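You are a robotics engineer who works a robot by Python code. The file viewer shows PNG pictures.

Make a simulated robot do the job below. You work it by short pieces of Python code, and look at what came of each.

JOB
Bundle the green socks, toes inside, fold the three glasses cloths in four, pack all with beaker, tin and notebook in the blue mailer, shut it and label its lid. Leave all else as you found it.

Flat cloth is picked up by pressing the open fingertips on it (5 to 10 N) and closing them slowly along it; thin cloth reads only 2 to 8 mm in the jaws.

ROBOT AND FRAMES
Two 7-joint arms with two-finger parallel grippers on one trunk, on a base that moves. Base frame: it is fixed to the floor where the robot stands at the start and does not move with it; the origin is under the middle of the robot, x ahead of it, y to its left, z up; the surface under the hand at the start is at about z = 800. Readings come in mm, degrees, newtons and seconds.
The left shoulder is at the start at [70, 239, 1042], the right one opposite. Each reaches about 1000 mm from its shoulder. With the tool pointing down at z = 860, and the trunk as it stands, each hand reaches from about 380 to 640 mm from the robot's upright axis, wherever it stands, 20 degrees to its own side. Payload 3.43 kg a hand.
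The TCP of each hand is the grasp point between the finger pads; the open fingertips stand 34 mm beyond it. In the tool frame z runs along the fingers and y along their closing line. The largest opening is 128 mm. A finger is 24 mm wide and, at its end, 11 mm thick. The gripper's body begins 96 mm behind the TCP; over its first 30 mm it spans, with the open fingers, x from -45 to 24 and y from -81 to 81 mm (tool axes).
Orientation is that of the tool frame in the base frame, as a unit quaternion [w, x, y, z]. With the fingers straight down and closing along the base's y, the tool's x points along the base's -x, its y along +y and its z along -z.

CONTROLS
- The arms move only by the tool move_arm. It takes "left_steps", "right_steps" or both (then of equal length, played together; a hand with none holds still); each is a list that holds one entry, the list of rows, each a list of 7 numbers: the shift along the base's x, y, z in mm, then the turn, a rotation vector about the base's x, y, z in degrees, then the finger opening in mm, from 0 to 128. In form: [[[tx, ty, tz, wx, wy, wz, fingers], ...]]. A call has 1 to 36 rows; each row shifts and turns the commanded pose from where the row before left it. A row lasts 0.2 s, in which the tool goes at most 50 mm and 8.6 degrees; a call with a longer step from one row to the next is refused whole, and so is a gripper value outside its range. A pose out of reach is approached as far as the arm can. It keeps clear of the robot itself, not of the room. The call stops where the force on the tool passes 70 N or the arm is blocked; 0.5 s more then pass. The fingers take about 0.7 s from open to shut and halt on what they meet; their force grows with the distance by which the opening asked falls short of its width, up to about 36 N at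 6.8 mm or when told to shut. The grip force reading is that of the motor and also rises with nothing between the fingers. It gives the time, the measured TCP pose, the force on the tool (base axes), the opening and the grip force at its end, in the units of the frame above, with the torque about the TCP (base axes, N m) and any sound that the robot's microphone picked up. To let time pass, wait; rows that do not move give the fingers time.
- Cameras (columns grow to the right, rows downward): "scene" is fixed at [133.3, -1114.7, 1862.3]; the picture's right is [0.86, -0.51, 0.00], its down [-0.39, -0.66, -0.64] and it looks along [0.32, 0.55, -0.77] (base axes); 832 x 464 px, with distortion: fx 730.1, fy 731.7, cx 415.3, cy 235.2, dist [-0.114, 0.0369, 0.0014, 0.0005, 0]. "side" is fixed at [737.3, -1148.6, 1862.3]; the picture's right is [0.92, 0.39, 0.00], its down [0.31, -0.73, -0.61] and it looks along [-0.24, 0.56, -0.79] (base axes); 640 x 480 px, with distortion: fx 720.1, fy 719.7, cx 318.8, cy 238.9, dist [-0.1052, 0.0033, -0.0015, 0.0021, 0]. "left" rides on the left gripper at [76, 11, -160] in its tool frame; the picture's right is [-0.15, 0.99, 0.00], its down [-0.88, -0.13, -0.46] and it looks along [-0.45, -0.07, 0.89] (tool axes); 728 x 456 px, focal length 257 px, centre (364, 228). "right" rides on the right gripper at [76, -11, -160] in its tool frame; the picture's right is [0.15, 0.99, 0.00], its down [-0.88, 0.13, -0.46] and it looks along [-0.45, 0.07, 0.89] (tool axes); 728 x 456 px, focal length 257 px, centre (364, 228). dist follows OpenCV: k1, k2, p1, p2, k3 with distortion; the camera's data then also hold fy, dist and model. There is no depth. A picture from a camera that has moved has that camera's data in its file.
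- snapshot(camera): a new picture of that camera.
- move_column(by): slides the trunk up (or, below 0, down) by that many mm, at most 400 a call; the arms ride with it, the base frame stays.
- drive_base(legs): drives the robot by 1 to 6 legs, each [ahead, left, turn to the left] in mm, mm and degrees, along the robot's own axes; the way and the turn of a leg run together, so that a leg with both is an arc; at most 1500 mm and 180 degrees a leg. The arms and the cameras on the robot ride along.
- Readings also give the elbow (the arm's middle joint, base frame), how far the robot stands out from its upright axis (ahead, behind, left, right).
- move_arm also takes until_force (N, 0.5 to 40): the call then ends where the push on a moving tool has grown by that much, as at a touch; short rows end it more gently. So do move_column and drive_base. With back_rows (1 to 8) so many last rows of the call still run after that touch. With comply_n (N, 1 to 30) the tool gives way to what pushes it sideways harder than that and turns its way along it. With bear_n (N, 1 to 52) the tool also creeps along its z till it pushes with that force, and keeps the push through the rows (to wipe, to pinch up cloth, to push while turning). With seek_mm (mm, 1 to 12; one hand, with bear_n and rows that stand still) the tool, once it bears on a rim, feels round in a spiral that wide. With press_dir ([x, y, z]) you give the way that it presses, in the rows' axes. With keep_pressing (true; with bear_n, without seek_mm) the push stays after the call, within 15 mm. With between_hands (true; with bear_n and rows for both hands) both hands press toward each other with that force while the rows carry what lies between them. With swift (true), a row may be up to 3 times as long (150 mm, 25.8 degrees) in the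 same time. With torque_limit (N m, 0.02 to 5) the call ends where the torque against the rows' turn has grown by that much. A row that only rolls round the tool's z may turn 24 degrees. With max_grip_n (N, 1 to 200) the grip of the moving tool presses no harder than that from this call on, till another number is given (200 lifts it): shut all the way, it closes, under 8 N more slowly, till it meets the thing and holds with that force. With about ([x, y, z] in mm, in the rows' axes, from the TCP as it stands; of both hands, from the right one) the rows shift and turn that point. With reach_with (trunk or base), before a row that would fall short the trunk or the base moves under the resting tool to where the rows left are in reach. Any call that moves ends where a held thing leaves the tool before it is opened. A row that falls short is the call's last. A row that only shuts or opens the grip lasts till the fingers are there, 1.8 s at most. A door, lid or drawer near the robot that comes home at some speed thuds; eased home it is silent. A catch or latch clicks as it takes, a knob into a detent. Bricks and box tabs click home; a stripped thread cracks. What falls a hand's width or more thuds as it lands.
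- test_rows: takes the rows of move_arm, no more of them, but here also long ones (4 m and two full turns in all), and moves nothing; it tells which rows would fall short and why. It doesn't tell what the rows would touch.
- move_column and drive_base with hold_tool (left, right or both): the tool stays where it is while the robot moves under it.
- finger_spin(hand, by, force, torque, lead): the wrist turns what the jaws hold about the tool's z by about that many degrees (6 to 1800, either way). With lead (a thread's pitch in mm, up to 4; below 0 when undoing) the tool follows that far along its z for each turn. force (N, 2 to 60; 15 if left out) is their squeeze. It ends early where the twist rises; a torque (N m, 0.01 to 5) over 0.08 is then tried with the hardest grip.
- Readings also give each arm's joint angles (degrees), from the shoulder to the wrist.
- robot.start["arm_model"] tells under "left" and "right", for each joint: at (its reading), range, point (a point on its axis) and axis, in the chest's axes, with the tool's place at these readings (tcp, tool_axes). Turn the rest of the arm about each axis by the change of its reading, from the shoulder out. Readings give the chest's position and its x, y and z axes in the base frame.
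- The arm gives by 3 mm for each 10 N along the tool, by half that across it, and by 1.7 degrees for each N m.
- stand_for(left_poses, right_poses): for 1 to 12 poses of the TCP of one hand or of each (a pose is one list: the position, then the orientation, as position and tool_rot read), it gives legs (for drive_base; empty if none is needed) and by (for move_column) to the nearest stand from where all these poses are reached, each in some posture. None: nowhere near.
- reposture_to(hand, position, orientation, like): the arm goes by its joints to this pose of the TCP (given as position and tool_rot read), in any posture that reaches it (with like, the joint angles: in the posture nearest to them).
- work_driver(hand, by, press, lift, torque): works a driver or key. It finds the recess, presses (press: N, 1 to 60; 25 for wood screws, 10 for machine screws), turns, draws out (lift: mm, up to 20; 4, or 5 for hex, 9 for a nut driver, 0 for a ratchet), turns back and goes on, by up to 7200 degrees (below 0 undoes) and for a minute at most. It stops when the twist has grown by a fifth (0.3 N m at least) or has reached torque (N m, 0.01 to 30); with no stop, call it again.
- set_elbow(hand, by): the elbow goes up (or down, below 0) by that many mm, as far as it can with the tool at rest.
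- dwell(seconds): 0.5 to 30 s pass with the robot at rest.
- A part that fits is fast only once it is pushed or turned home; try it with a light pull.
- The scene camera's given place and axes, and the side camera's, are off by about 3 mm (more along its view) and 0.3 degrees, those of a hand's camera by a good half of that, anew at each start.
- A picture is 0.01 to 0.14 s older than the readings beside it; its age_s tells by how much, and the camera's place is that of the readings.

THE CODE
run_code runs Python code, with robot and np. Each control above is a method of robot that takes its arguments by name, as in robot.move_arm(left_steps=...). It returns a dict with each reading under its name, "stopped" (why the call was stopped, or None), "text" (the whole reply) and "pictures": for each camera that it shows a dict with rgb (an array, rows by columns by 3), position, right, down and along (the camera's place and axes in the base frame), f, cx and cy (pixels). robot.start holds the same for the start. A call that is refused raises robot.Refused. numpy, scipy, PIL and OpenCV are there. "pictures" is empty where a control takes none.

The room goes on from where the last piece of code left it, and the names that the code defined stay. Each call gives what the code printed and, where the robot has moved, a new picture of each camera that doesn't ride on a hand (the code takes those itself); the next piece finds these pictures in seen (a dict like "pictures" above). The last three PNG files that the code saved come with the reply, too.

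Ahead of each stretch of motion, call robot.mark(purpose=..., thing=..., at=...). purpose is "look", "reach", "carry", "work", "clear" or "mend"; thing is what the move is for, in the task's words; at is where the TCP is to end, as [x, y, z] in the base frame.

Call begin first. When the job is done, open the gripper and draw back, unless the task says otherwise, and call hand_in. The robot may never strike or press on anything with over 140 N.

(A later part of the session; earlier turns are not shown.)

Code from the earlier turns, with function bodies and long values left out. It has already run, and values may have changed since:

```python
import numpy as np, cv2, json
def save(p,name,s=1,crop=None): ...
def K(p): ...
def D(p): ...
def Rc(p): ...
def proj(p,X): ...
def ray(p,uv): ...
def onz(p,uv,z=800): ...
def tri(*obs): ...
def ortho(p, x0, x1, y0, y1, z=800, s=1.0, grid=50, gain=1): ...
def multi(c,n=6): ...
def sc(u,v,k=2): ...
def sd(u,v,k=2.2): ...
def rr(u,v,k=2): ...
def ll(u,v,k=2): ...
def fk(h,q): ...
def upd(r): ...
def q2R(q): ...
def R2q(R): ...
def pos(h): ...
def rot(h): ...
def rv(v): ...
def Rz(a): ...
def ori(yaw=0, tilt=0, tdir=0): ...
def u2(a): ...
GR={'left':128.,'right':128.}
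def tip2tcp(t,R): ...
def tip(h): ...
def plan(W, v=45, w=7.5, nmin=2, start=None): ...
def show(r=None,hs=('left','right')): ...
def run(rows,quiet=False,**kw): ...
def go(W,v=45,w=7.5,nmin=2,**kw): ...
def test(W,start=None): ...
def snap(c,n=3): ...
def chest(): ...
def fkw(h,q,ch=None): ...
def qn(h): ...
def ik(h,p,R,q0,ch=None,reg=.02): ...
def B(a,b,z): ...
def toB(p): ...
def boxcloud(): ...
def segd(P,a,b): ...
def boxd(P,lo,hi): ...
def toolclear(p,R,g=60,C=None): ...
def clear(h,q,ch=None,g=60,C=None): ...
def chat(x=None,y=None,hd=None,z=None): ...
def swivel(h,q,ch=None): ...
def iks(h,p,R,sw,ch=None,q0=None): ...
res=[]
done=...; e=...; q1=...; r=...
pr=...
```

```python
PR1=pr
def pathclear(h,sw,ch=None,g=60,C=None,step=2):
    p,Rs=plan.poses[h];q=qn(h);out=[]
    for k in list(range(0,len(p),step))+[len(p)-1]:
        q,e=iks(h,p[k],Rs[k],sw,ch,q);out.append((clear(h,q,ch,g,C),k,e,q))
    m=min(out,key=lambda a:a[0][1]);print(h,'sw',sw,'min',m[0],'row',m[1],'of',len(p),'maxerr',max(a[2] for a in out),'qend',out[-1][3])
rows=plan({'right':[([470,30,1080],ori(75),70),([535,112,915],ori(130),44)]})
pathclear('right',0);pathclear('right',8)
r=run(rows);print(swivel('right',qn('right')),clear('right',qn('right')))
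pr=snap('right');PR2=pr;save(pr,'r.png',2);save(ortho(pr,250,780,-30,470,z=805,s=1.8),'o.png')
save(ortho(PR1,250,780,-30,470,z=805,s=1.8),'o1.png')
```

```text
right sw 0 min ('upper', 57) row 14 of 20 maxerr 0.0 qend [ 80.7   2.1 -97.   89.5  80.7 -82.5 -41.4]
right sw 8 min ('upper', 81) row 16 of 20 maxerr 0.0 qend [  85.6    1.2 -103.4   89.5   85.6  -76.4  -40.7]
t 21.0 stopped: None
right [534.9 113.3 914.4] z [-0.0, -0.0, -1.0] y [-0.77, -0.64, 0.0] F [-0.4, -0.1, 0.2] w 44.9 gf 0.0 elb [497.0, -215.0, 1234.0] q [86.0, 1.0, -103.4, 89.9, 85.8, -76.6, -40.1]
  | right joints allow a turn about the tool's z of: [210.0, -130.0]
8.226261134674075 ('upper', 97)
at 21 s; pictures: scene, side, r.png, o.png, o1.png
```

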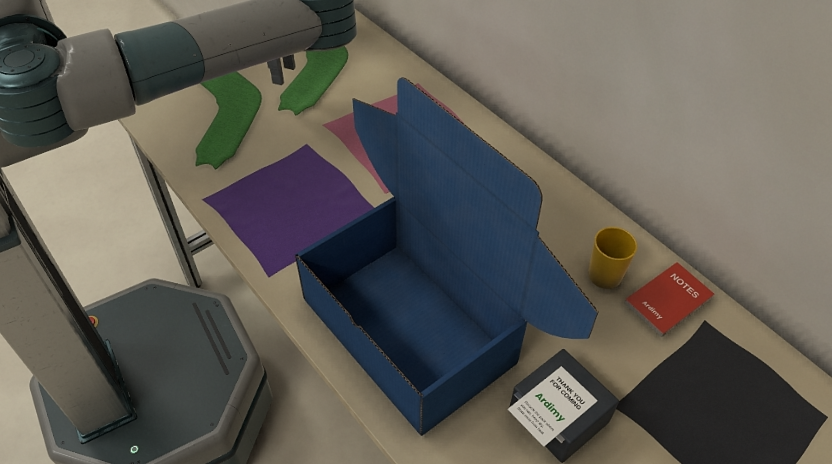

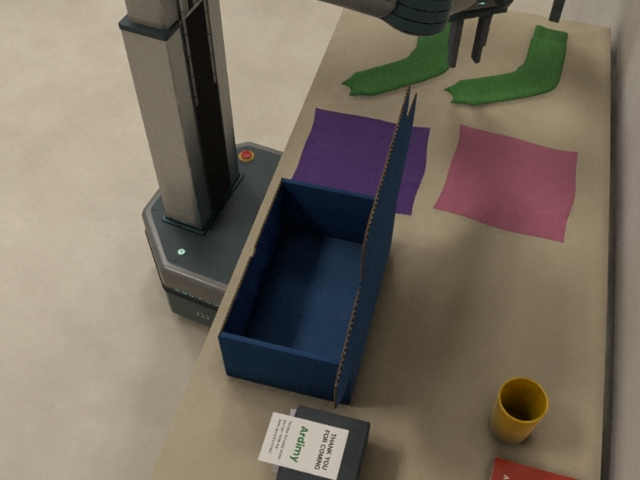

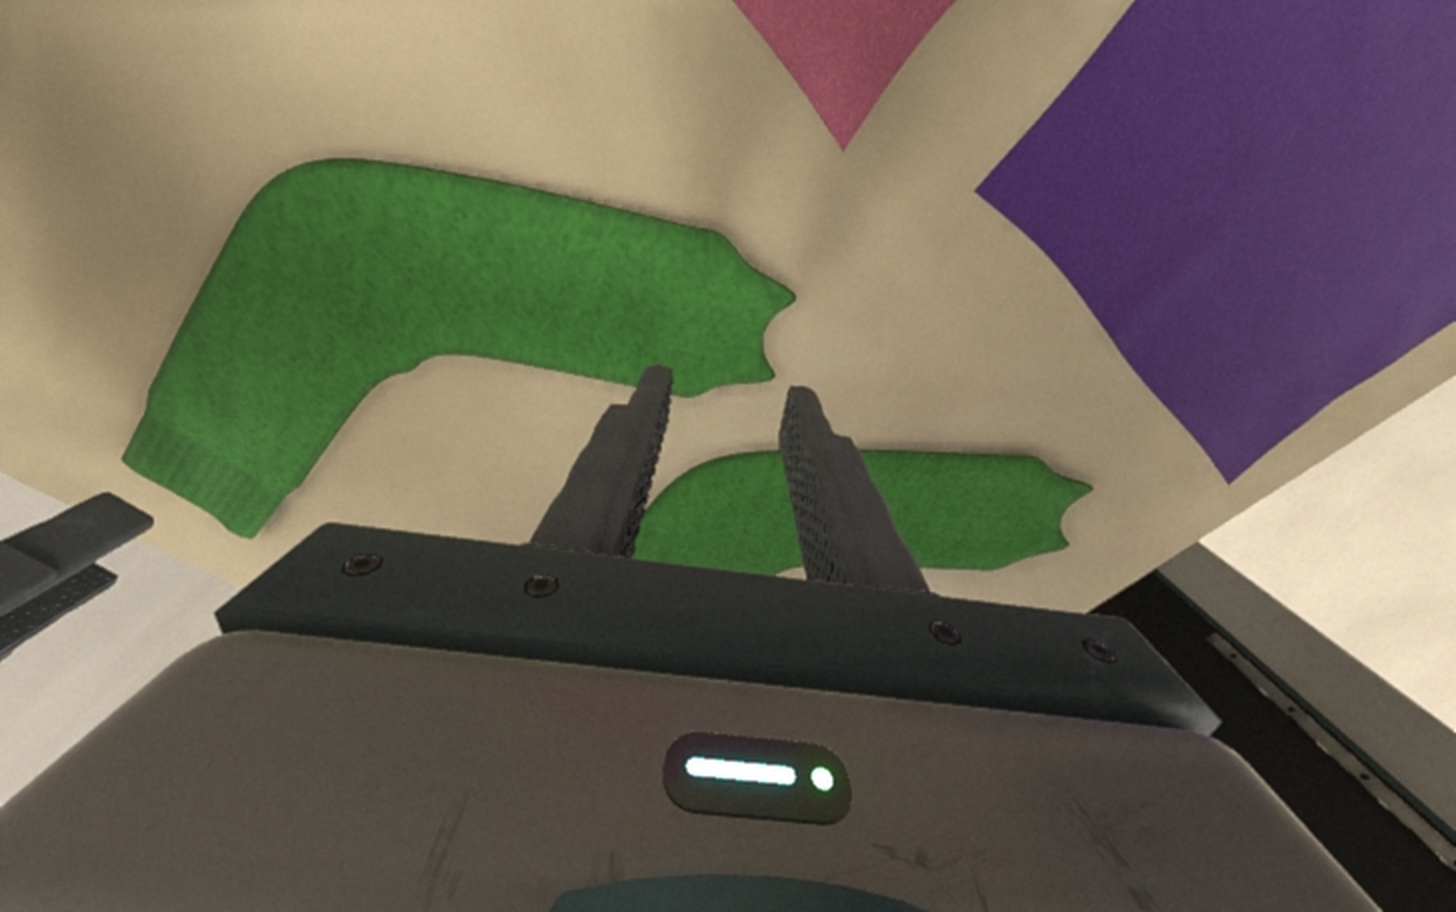

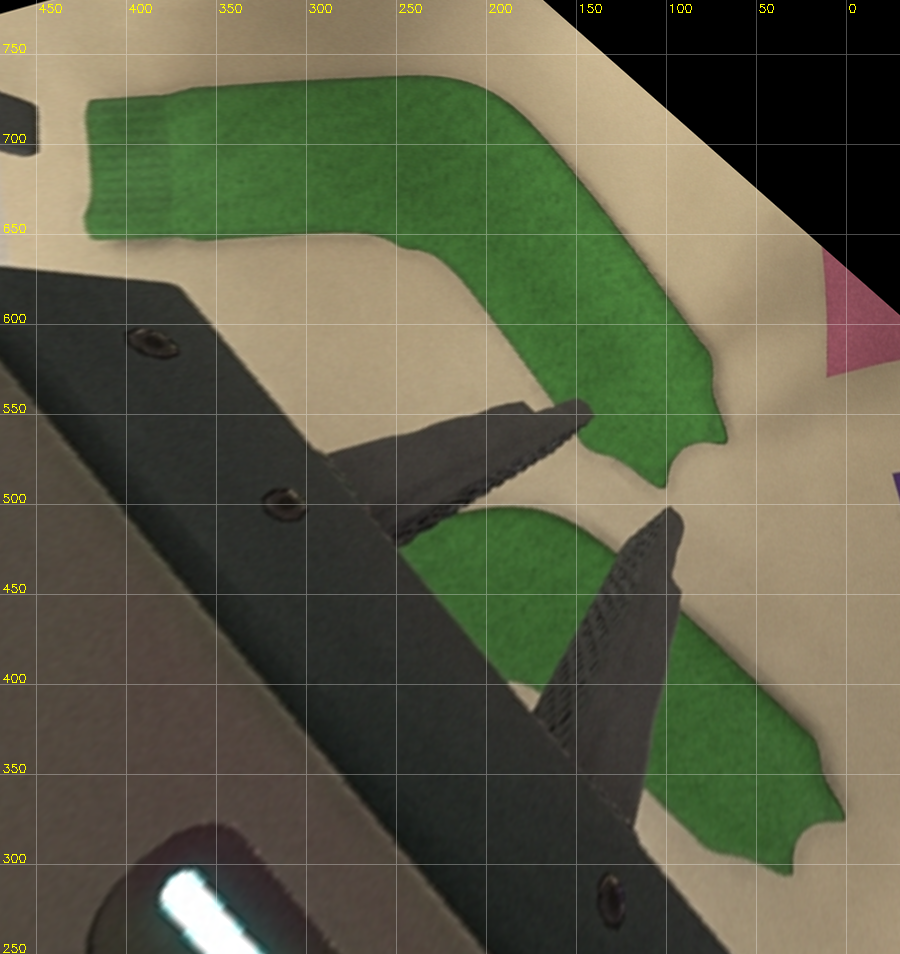

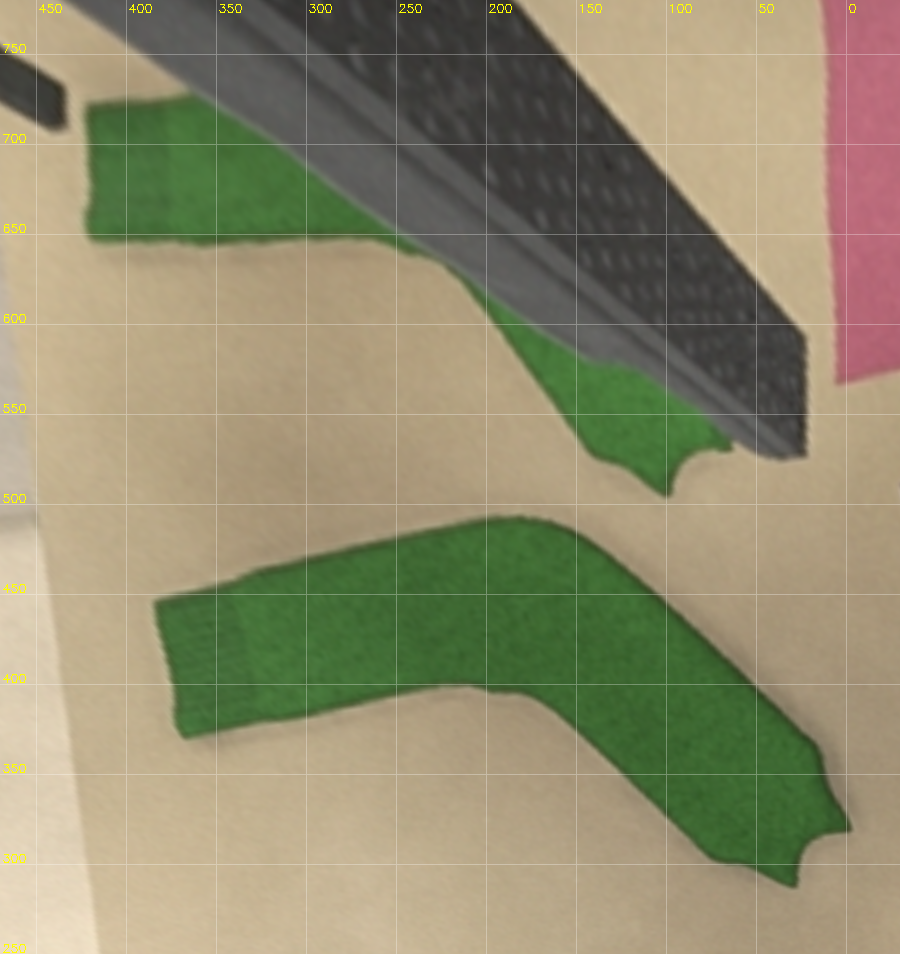

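```python
def still(g,n): return [[0,0,0,0,0,0,float(g)] for i in range(n)]
def pinch(hs,f=7,n0=5,n=12,g1=0,split=True):
    g0={h:GR[h] for h in hs}
    if split:
        r=run({h:still(g0[h],n0) for h in hs},bear_n=f);n0=0
    return run({h:still(g0[h],n0)+[[0,0,0,0,0,0,float(g)] for g in np.linspace(g0[h],g1,n+1)[1:]]+still(g1,2) for h in hs},bear_n=f)
robot.mark(purpose='reach',thing='far green sock',at=[688,388,840])
r=go({'left':[([688,389,866],ori(2),44),([688,388,848],None,44)],'right':[([553,110,868],ori(128),44),([554.6,110,848],None,44)]},v=30)
robot.mark(purpose='work',thing='far green sock',at=[688,388,838])
r=pinch(['left','right'])
save(snap('left'),'l.png',2);save(snap('right'),'r.png',2)
```

```text
t 22.8 stopped: None
left [688.1 387.7 848.1] z [0.01, -0.0, -1.0] y [-0.04, 1.0, -0.0] F [-0.9, 0.4, 0.6] w 43.0 gf 0.2 elb [390.0, 517.0, 1199.0] q [78.1, 44.6, -98.8, 73.4, 86.1, -70.5, 32.3]
right [554.4 110.2 848.5] z [0.0, -0.0, -1.0] y [-0.79, -0.61, 0.0] F [-0.4, -0.2, 0.5] w 44.9 gf 0.1 elb [491.0, -207.0, 1195.0] q [80.9, -0.1, -107.0, 82.7, 82.5, -72.1, -42.4]
  | left joints allow a turn about the tool's z of: [200.0, -140.0]
  | right joints allow a turn about the tool's z of: [220.0, -130.0]
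t 24.6 stopped: None
left [688.2 387.1 836.7] z [0.01, -0.0, -1.0] y [-0.04, 1.0, -0.0] F [-1.7, -0.5, 5.4] w 43.0 gf 0.0 elb [391.0, 514.0, 1192.0] q [76.9, 43.9, -98.7, 72.2, 85.8, -69.7, 31.8]
right [553.8 109.6 836.5] z [0.0, -0.0, -1.0] y [-0.79, -0.61, 0.0] F [0.8, -0.1, 1.0] w 42.0 gf 0.2 elb [490.0, -206.0, 1186.0] q [79.8, -0.4, -107.5, 81.7, 81.7, -71.5, -42.8]
  | left_mean force: [-0.78, -0.23, 1.98]
  | right_mean force: [0.1, -0.1, 0.76]
  | left joints allow a turn about the tool's z of: [200.0, -140.0]
  | right joints allow a turn about the tool's z of: [220.0, -130.0]
t 29.6 stopped: stopped in row 11 (left hand): the held thing left the tool; the commanded pose is now the measured one
left [688.7 385.9 837.1] z [0.01, 0.0, -1.0] y [-0.04, 1.0, -0.0] F [-0.3, -0.5, 2.6] w 4.2 gf 4.0 elb [391.0, 514.0, 1192.0] q [76.9, 44.0, -98.5, 72.5, 85.5, -69.8, 32.2]
right [555.1 110.7 836.3] z [0.01, 0.0, -1.0] y [-0.79, -0.62, -0.01] F [-0.2, -0.1, 1.6] w 4.2 gf 4.4 elb [490.0, -206.0, 1186.0] q [79.7, -0.3, -107.4, 82.1, 80.9, -71.3, -42.6]
  | left_mean force: [-0.75, -0.87, 6.91]
  | right_mean force: [0.55, 0.58, 6.61]
  | left joints allow a turn about the tool's z of: [200.0, -140.0]
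  | right joints allow a turn about the tool's z of: [220.0, -130.0]
  | stopped in row 11 (left hand): the held thing left the tool; the commanded pose is now the measured one
at 30 s; pictures: scene, side, l.png, r.png
```

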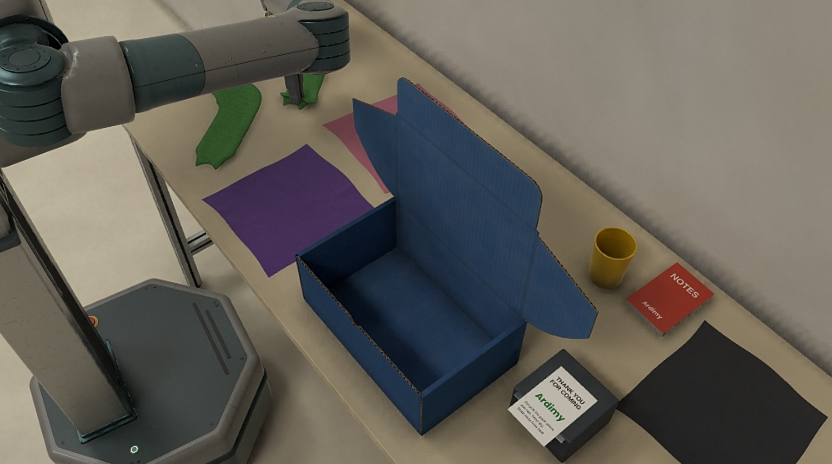

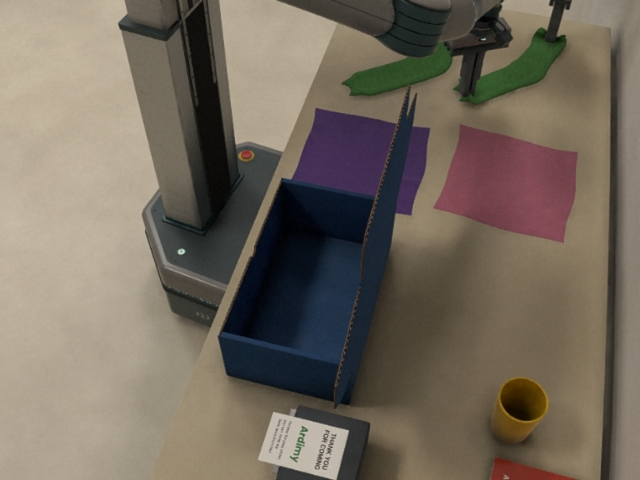

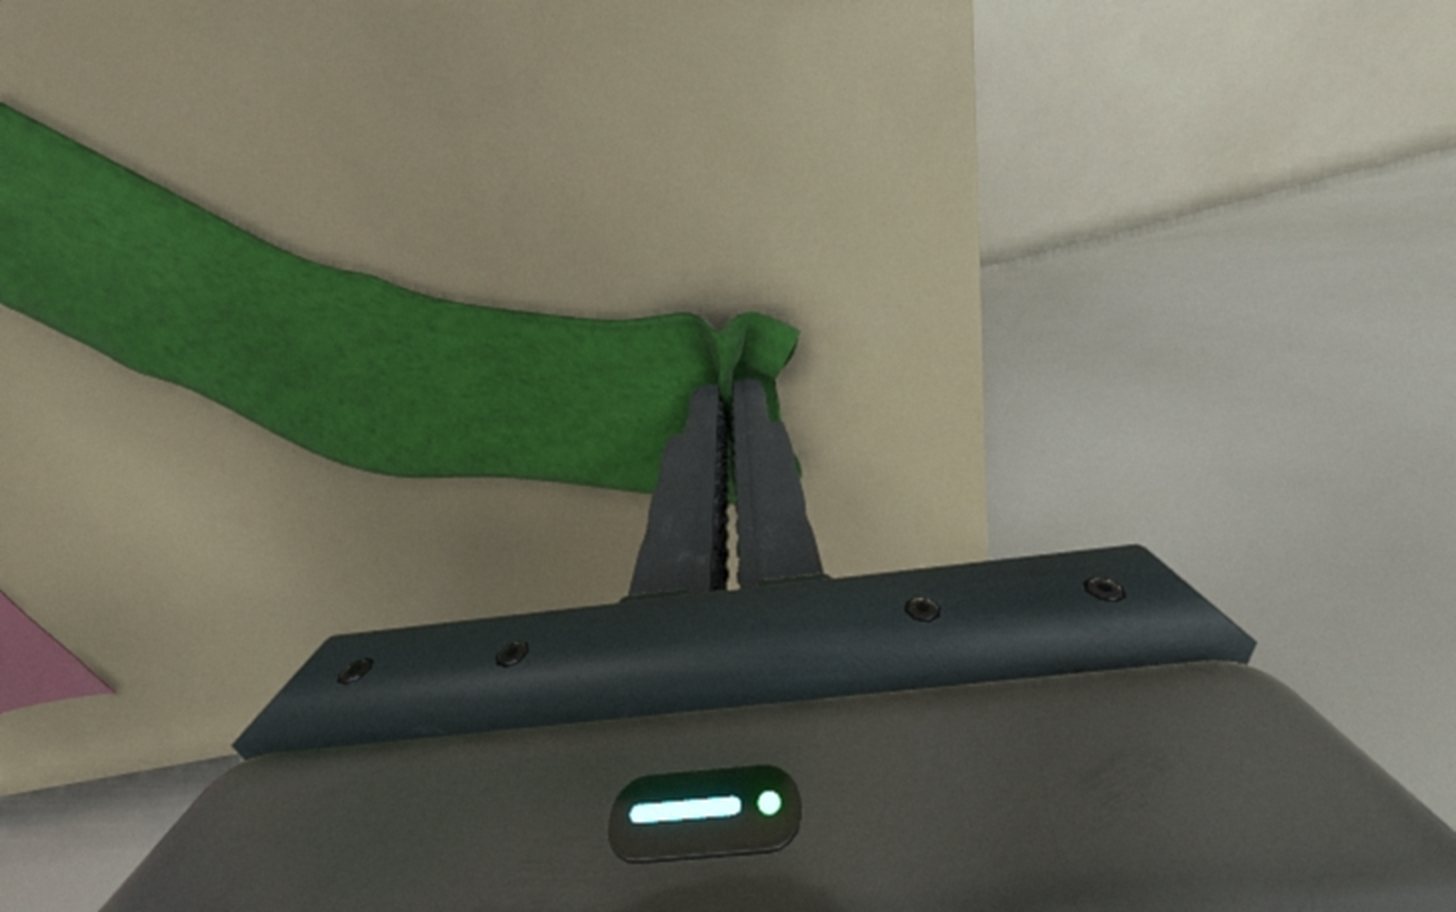

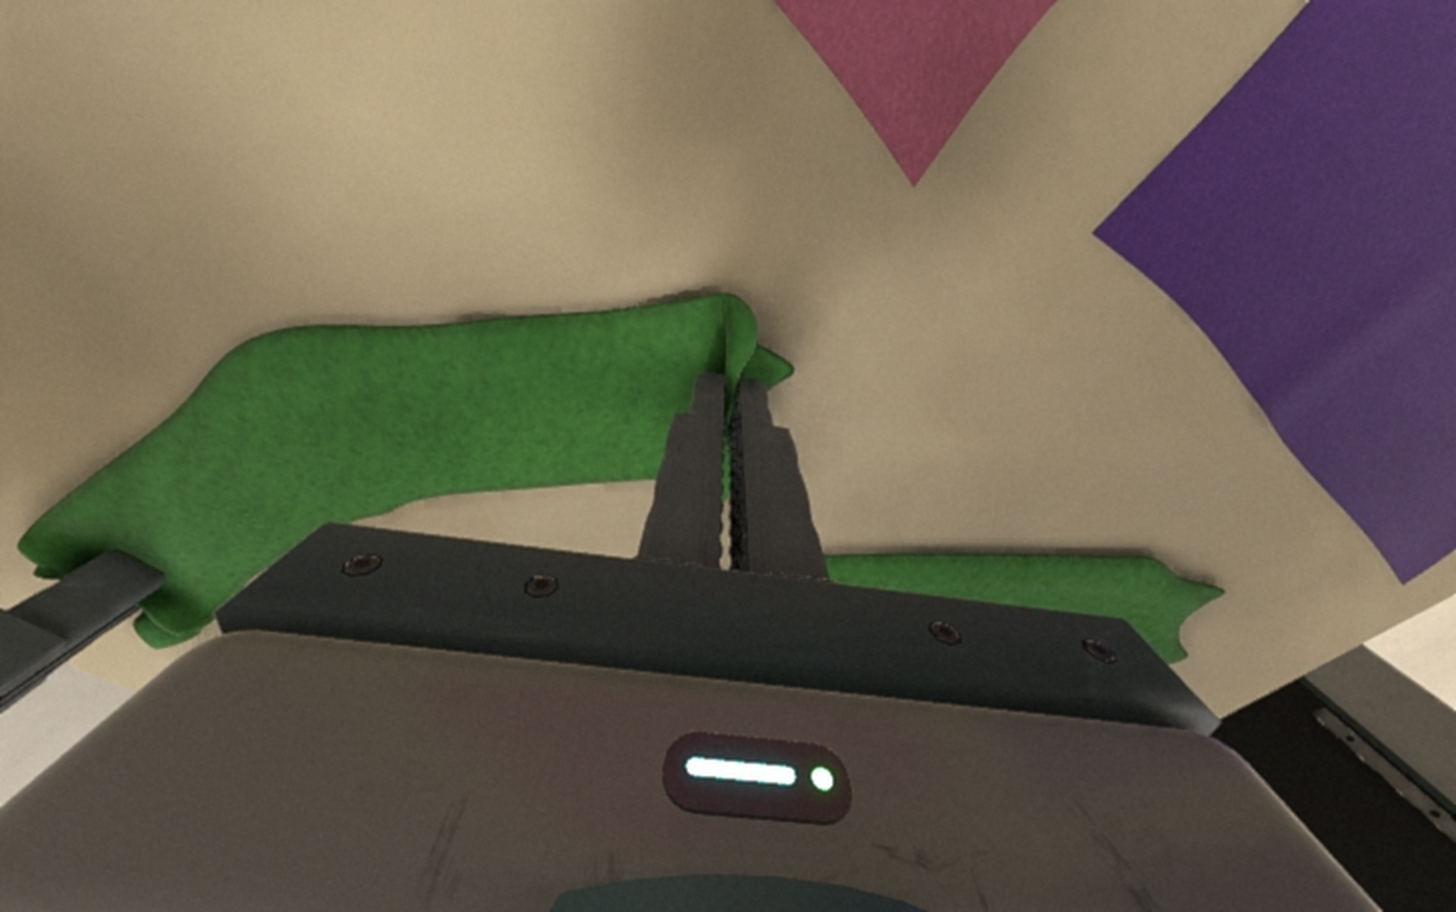

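```python
r=run({'left':still(0,3),'right':still(0,3)})
robot.mark(purpose='carry',thing='far green sock',at=[422,324,843])
nrm=np.array([.963,-.269,0])
TL=np.array([421.6,324,0]);TR=np.array([348,60,0])
Z=lambda z:np.array([0,0,z])
rows=plan({'left':[([680,372,885],None,0),([600,335,950],ori(8)),(TL+85*nrm+Z(950),ori(12))],
           'right':[([560,118,885],None,0),([510,75,950],ori(134)),(TR+85*nrm+Z(950),ori(138))]},v=30)
pathclear('right',8)
r=run(rows)
save(snap('left'),'l.png',2);save(snap('right'),'r.png',2);save(snap('side'),'s.png',4,(300,0,640,150))
```

```text
t 35.1 stopped: None
left [688.6 386.  837.1] z [0.01, 0.0, -1.0] y [-0.04, 1.0, -0.0] F [0.0, -0.8, 2.6] w 4.2 gf 4.8 elb [391.0, 514.0, 1192.0] q [76.9, 44.0, -98.5, 72.5, 85.4, -69.7, 32.2]
right [555.  110.6 836.3] z [0.01, 0.0, -1.0] y [-0.79, -0.62, -0.01] F [0.2, 0.3, 1.2] w 4.2 gf 4.7 elb [490.0, -206.0, 1186.0] q [79.7, -0.3, -107.4, 82.1, 80.8, -71.3, -42.6]
  | left_mean force: [-0.13, -0.8, 2.39]
  | right_mean force: [-0.11, 0.27, 1.35]
  | left joints allow a turn about the tool's z of: [200.0, -140.0]
  | right joints allow a turn about the tool's z of: [220.0, -130.0]
right sw 8 min ('upper', 44) row 10 of 11 maxerr 0.0 qend [  88.8   11.1 -103.   117.7   82.6  -78.7  -30.5]
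t 37.6 stopped: None
left [503.  301.3 949.9] z [0.01, 0.0, -1.0] y [-0.21, 0.98, 0.0] F [-0.7, -1.3, 0.1] w 4.2 gf 4.4 elb [325.0, 584.0, 1247.0] q [85.5, 57.7, -98.4, 121.4, 80.7, -81.0, 76.8]
right [429.4  36.6 949.8] z [-0.0, 0.0, -1.0] y [-0.67, -0.74, -0.0] F [0.2, 0.1, -0.2] w 4.2 gf 4.1 elb [497.0, -288.0, 1262.0] q [89.8, 10.7, -103.9, 118.2, 82.9, -77.6, -29.8]
  | left joints allow a turn about the tool's z of: [250.0, -90.0]
  | right joints allow a turn about the tool's z of: [210.0, -140.0]
at 38 s; pictures: scene, side, l.png, r.png, s.png
```

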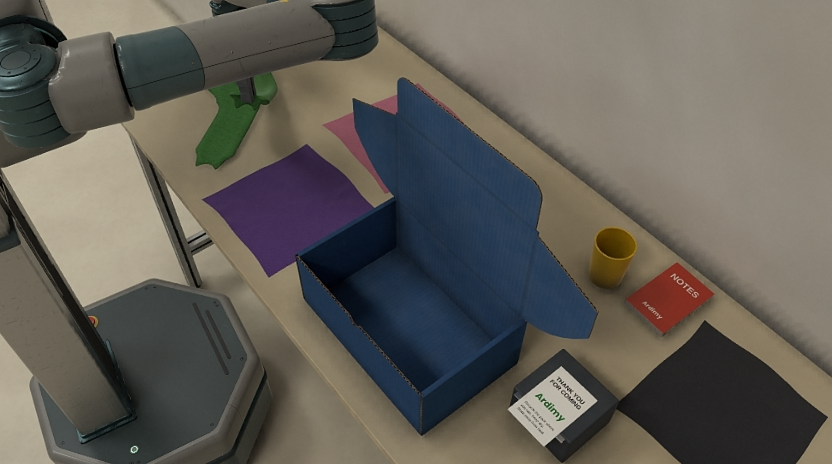

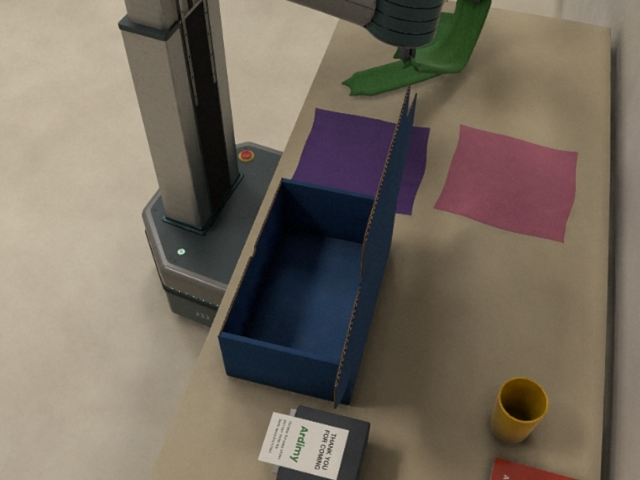

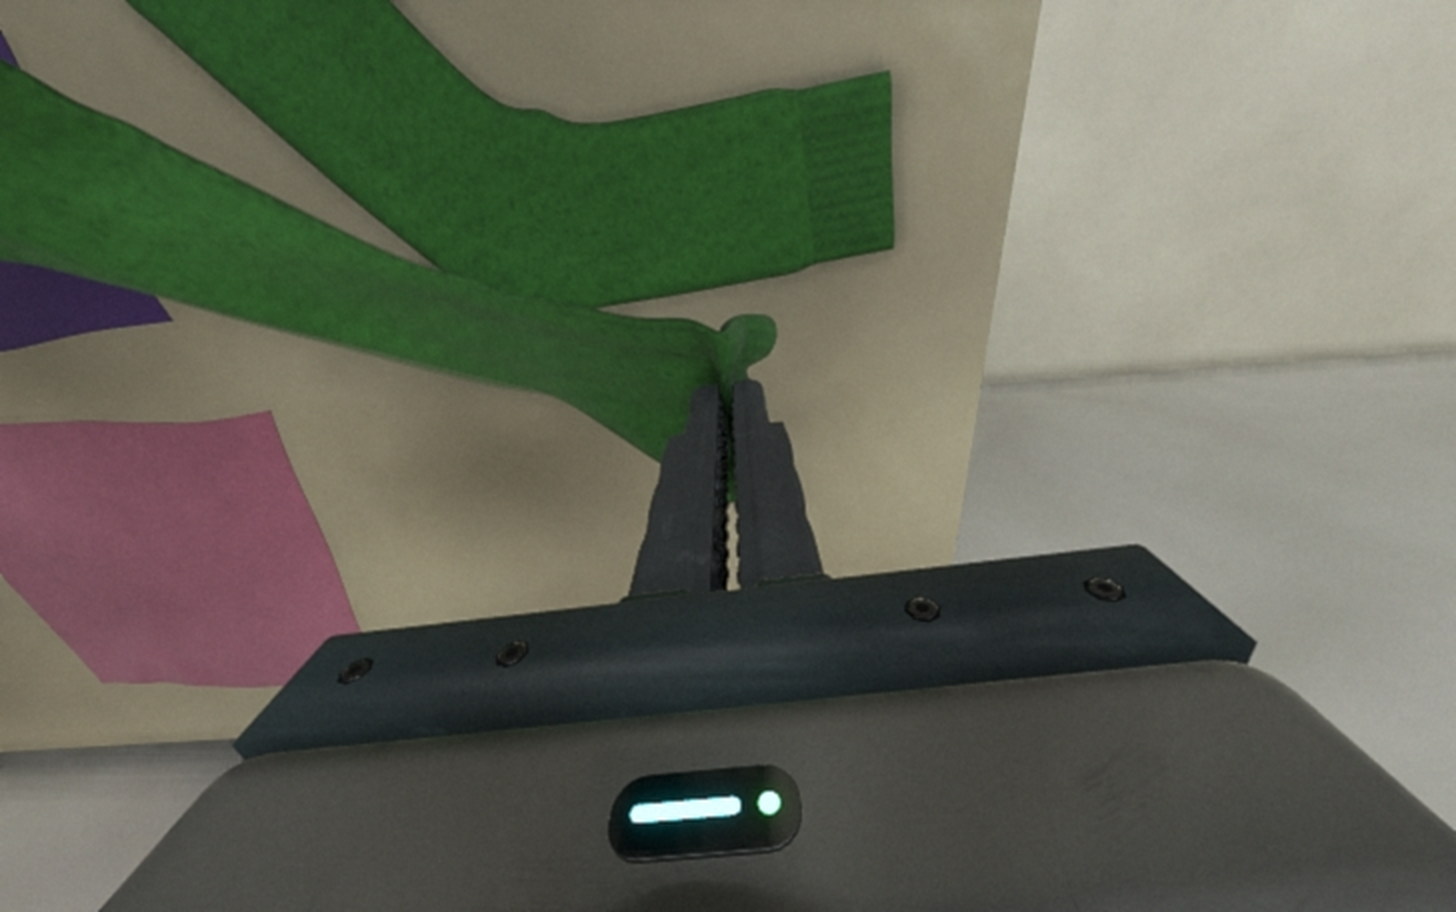

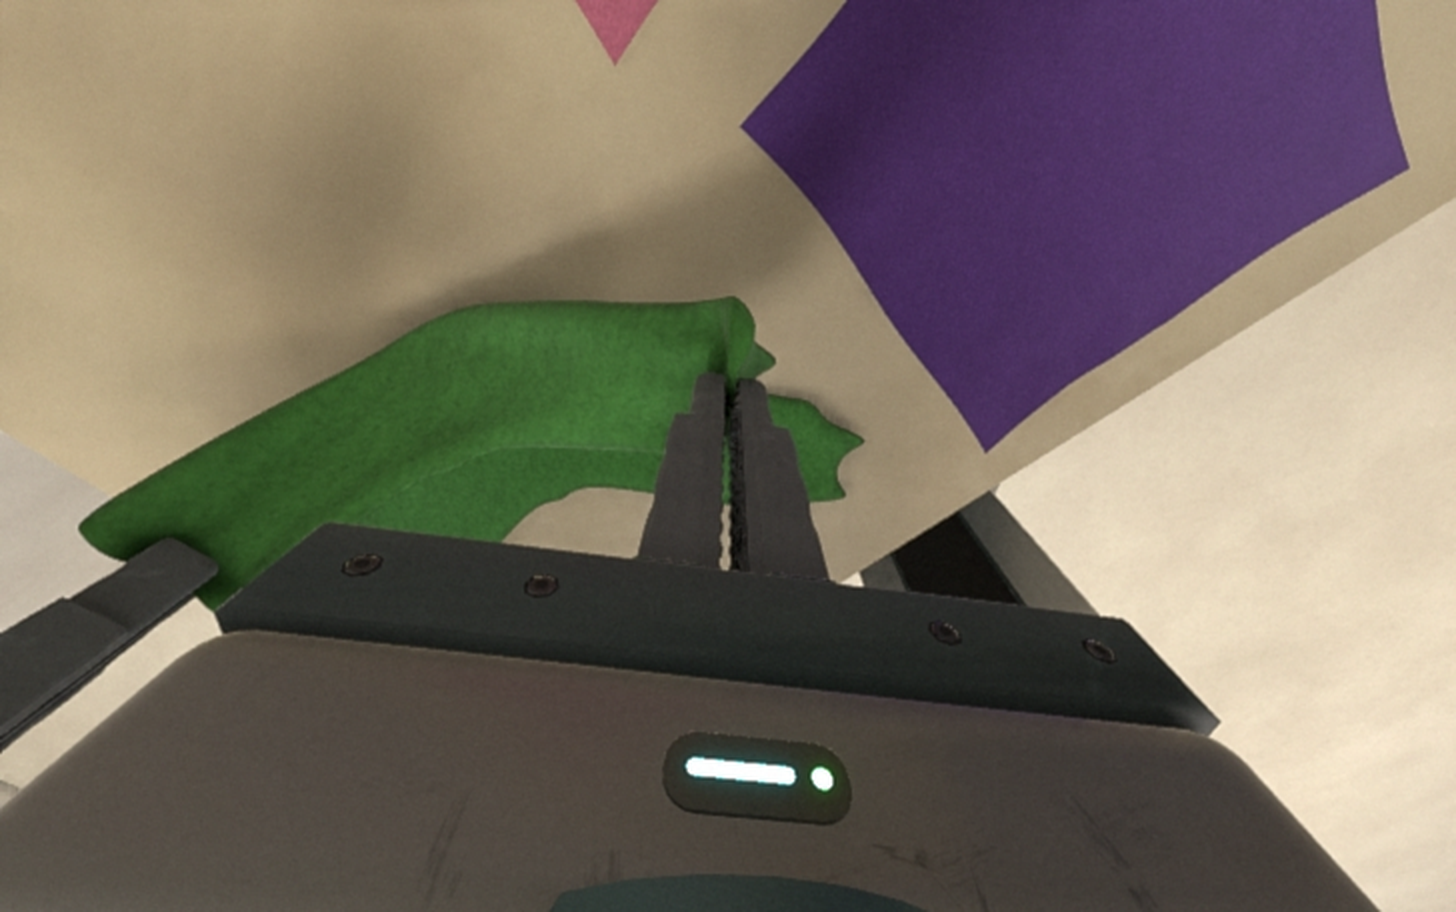

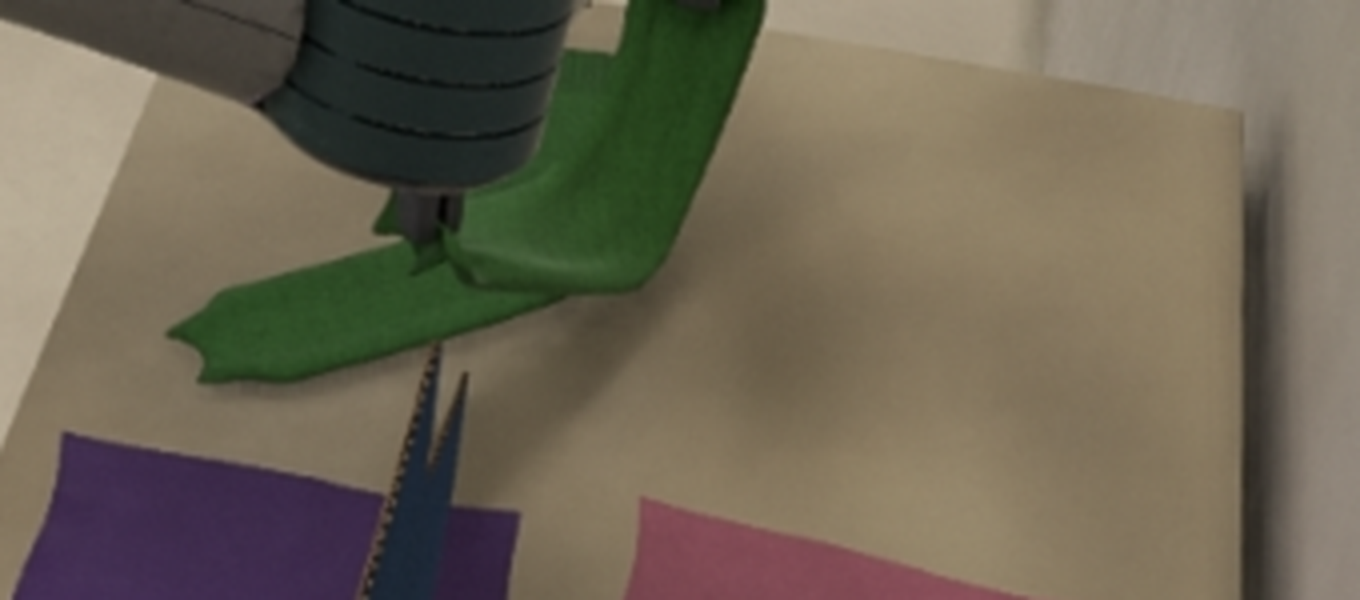

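```python
pl,pr,ps=snap('left'),snap('right'),snap('side')
print(tri((pl,(555/2,395/2)),(pr,(455/2,312/2)),(ps,(460,287/4))))
print(tri((pl,(555/2,395/2)),(pr,(455/2,312/2))))
rows=plan({'left':[(TL+35*nrm+Z(905),None,0),(TL+Z(846),None)],'right':[(TR+35*nrm+Z(905),None,0),(TR+Z(846),None)]},v=25)
for sw in(8,20,30): pathclear('right',sw)
save(ortho(pl,250,620,-30,470,z=805,s=2),'o.png')
```

```text
(array([535. , 182.4, 795.1]), [15.8, 12.8, 5.8])
(array([545.9, 183. , 775.2]), [10.1, 12.4])
right sw 8 min ('upper', 43) row 0 of 8 maxerr 0.0 qend [  79.7    3.2 -113.6  119.8   68.3  -74.6  -16.4]
right sw 20 min ('upper', 96) row 2 of 8 maxerr 0.0 qend [  87.8   -1.  -121.5  119.8   70.9  -64.   -12.2]
right sw 30 min ('upper', 147) row 2 of 8 maxerr 0.0 qend [  94.1   -5.3 -127.7  119.8   72.5  -55.1   -8.8]
at 38 s; pictures: o.png
```

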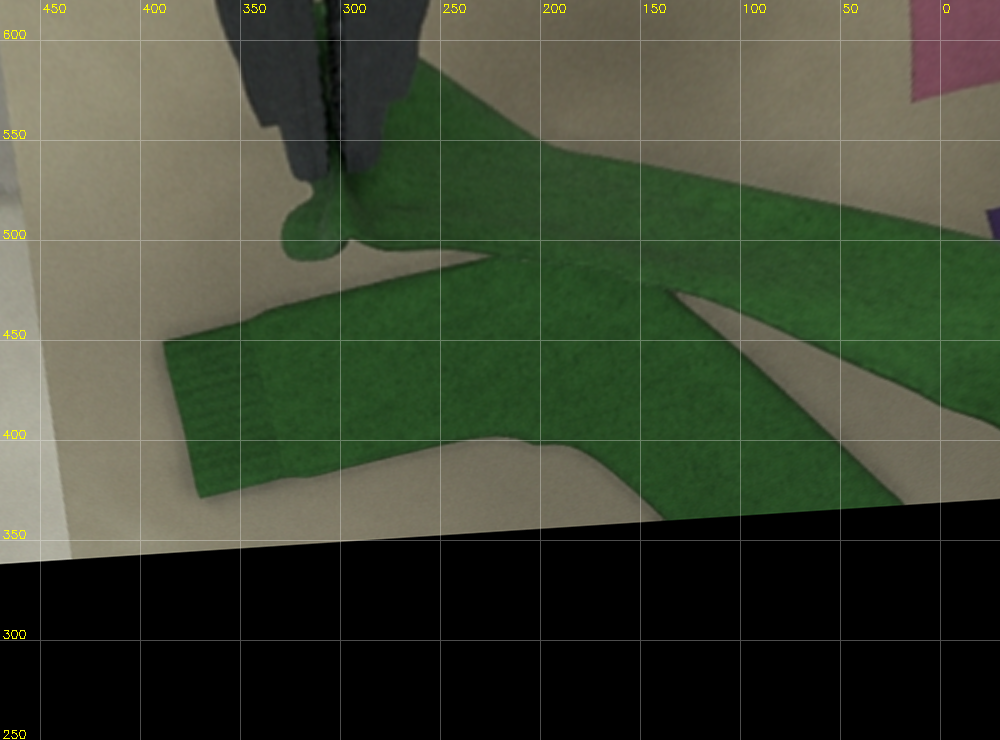

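```python
robot.mark(purpose='carry',thing='far green sock',at=[422,324,846])
r=go({'left':[(TL+55*nrm+Z(930),None,0),(TL+22*nrm+Z(890),None,0),(TL+Z(850),None)],'right':[(TR+55*nrm+Z(930),None,0),(TR+22*nrm+Z(890),None,0),(TR+Z(850),None)]},v=22)
pl,pr=snap('left'),snap('right')
save(pl,'l.png',2);save(pr,'r.png',2);save(np.hstack([ortho(pl,250,560,-30,430,z=808,s=1.8),ortho(pr,250,560,-30,430,z=808,s=1.8)]),'o.png')
```

```text
t 40.3 stopped: None
left [421.3 323.9 850.3] z [0.01, 0.0, -1.0] y [-0.21, 0.98, 0.0] F [-0.1, 0.2, 0.3] w 4.2 gf 4.1 elb [279.1, 608.0, 1203.0] q [73.9, 63.4, -104.7, 128.4, 64.7, -72.6, 82.1]
right [347.9  60.5 849.4] z [-0.0, 0.0, -1.0] y [-0.67, -0.74, -0.0] F [-0.1, -0.3, 0.4] w 4.2 gf 4.6 elb [489.0, -235.0, 1176.0] q [78.7, 3.4, -112.1, 120.1, 68.1, -76.5, -16.5]
  | left joints allow a turn about the tool's z of: [260.0, -90.0]
  | right joints allow a turn about the tool's z of: [210.0, -170.0]
at 40 s; pictures: scene, side, l.png, r.png, o.png
```

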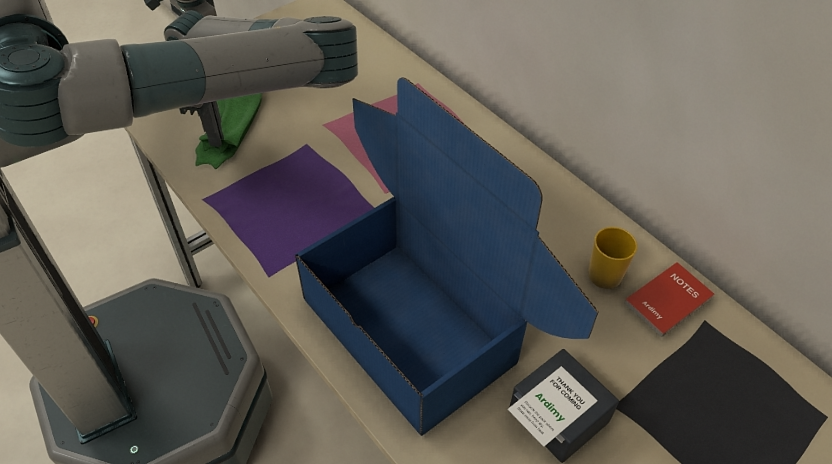

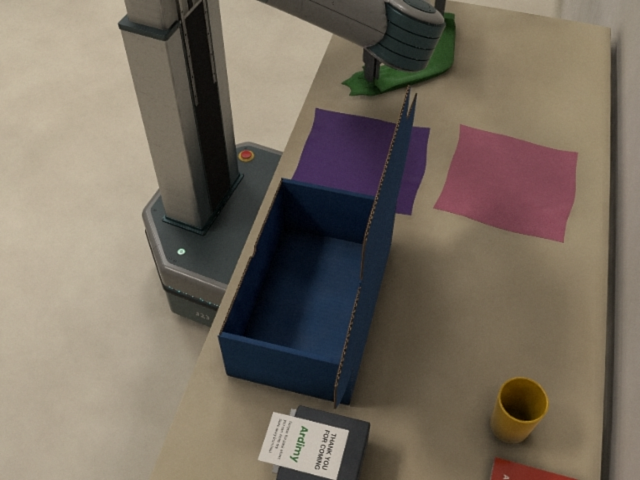

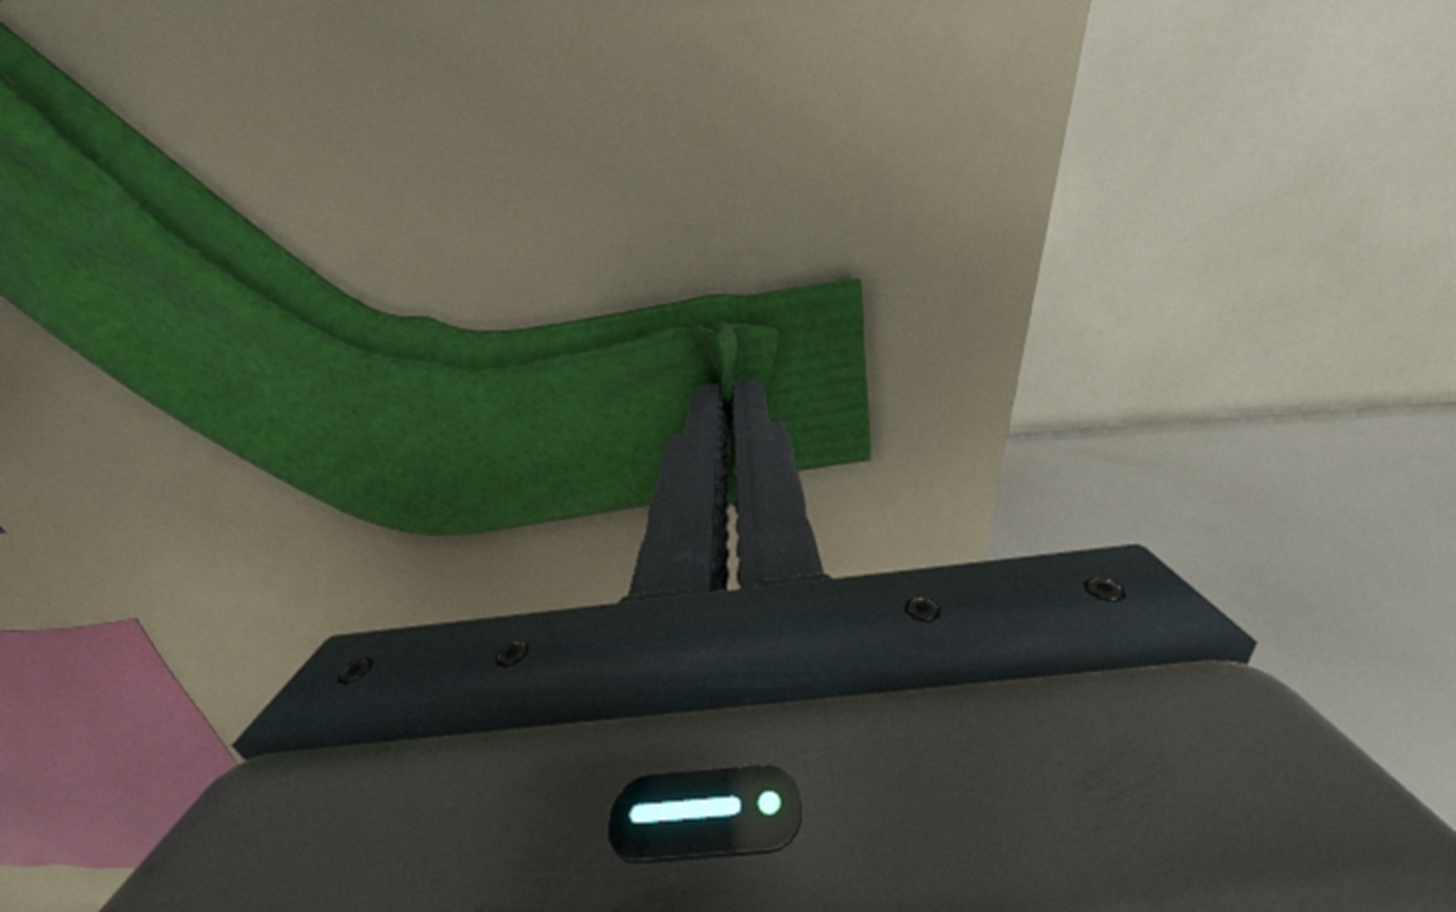

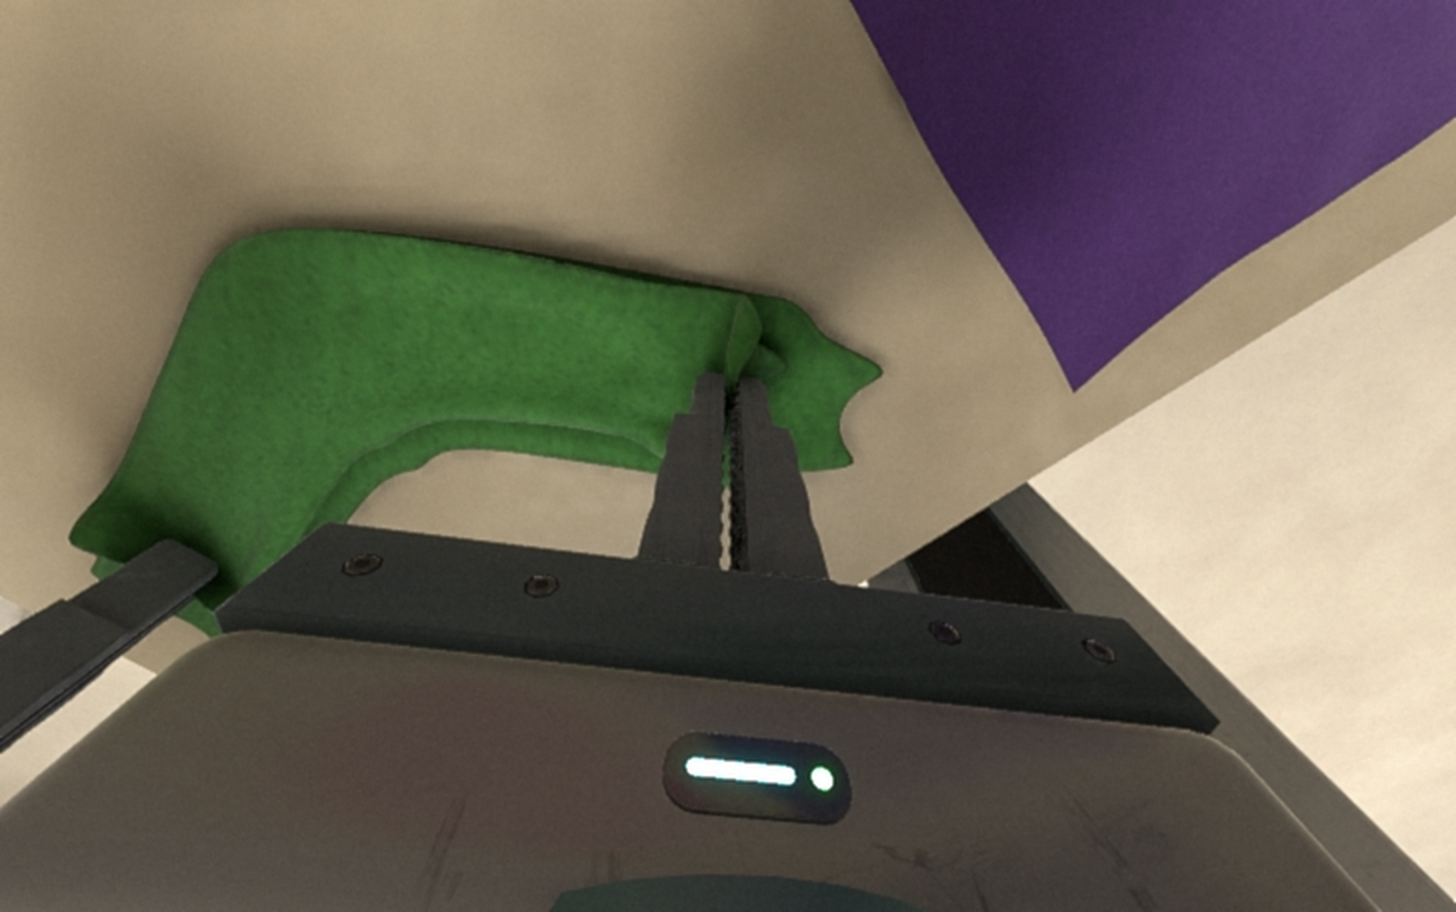

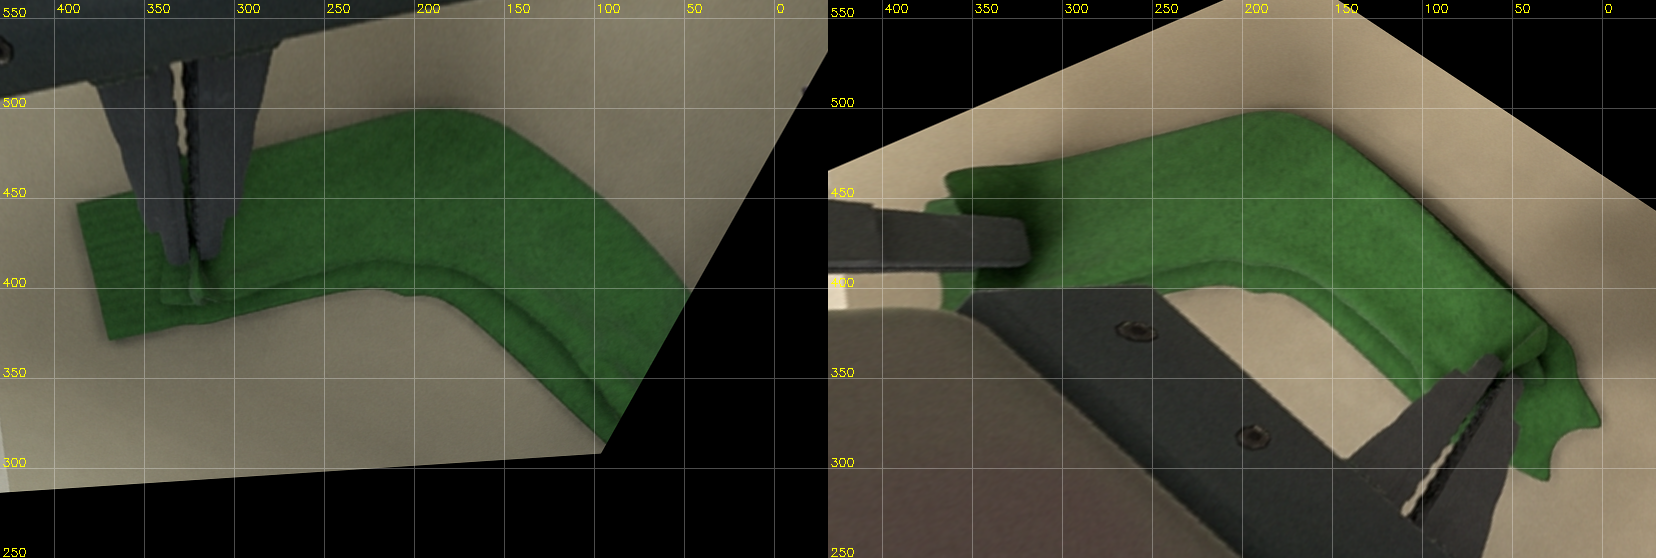

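```python
robot.mark(purpose='carry',thing='far green sock',at=[415,343,841])
dl=u2(102);dr=u2(228)
pL=TL-4*nrm+Z(841);pR=TR-3*nrm+Z(841)
r=go({'left':[(pL,None,0),(pL+21*dl,None,46)],'right':[(pR,None,0),(pR+21*dr,None,46)]},v=5)
pl,pr=snap('left'),snap('right')
save(pl,'l.png',2);save(pr,'r.png',2)
```

```text
t 42.7 stopped: None
left [413.7 346.  841. ] z [0.0, -0.0, -1.0] y [-0.21, 0.98, -0.0] F [-0.1, -0.7, 0.2] w 46.4 gf 0.4 elb [258.0, 620.0, 1204.0] q [72.5, 66.5, -104.9, 127.6, 64.1, -70.5, 78.7]
right [331.6  45.7 841.2] z [-0.0, -0.0, -1.0] y [-0.67, -0.74, 0.0] F [0.2, 0.4, 0.4] w 46.0 gf 0.1 elb [487.0, -241.0, 1167.0] q [77.6, 4.2, -113.7, 123.1, 65.6, -77.1, -13.7]
  | left joints allow a turn about the tool's z of: [260.0, -90.0]
  | right joints allow a turn about the tool's z of: [210.0, -180.0]
at 43 s; pictures: scene, side, l.png, r.png
```

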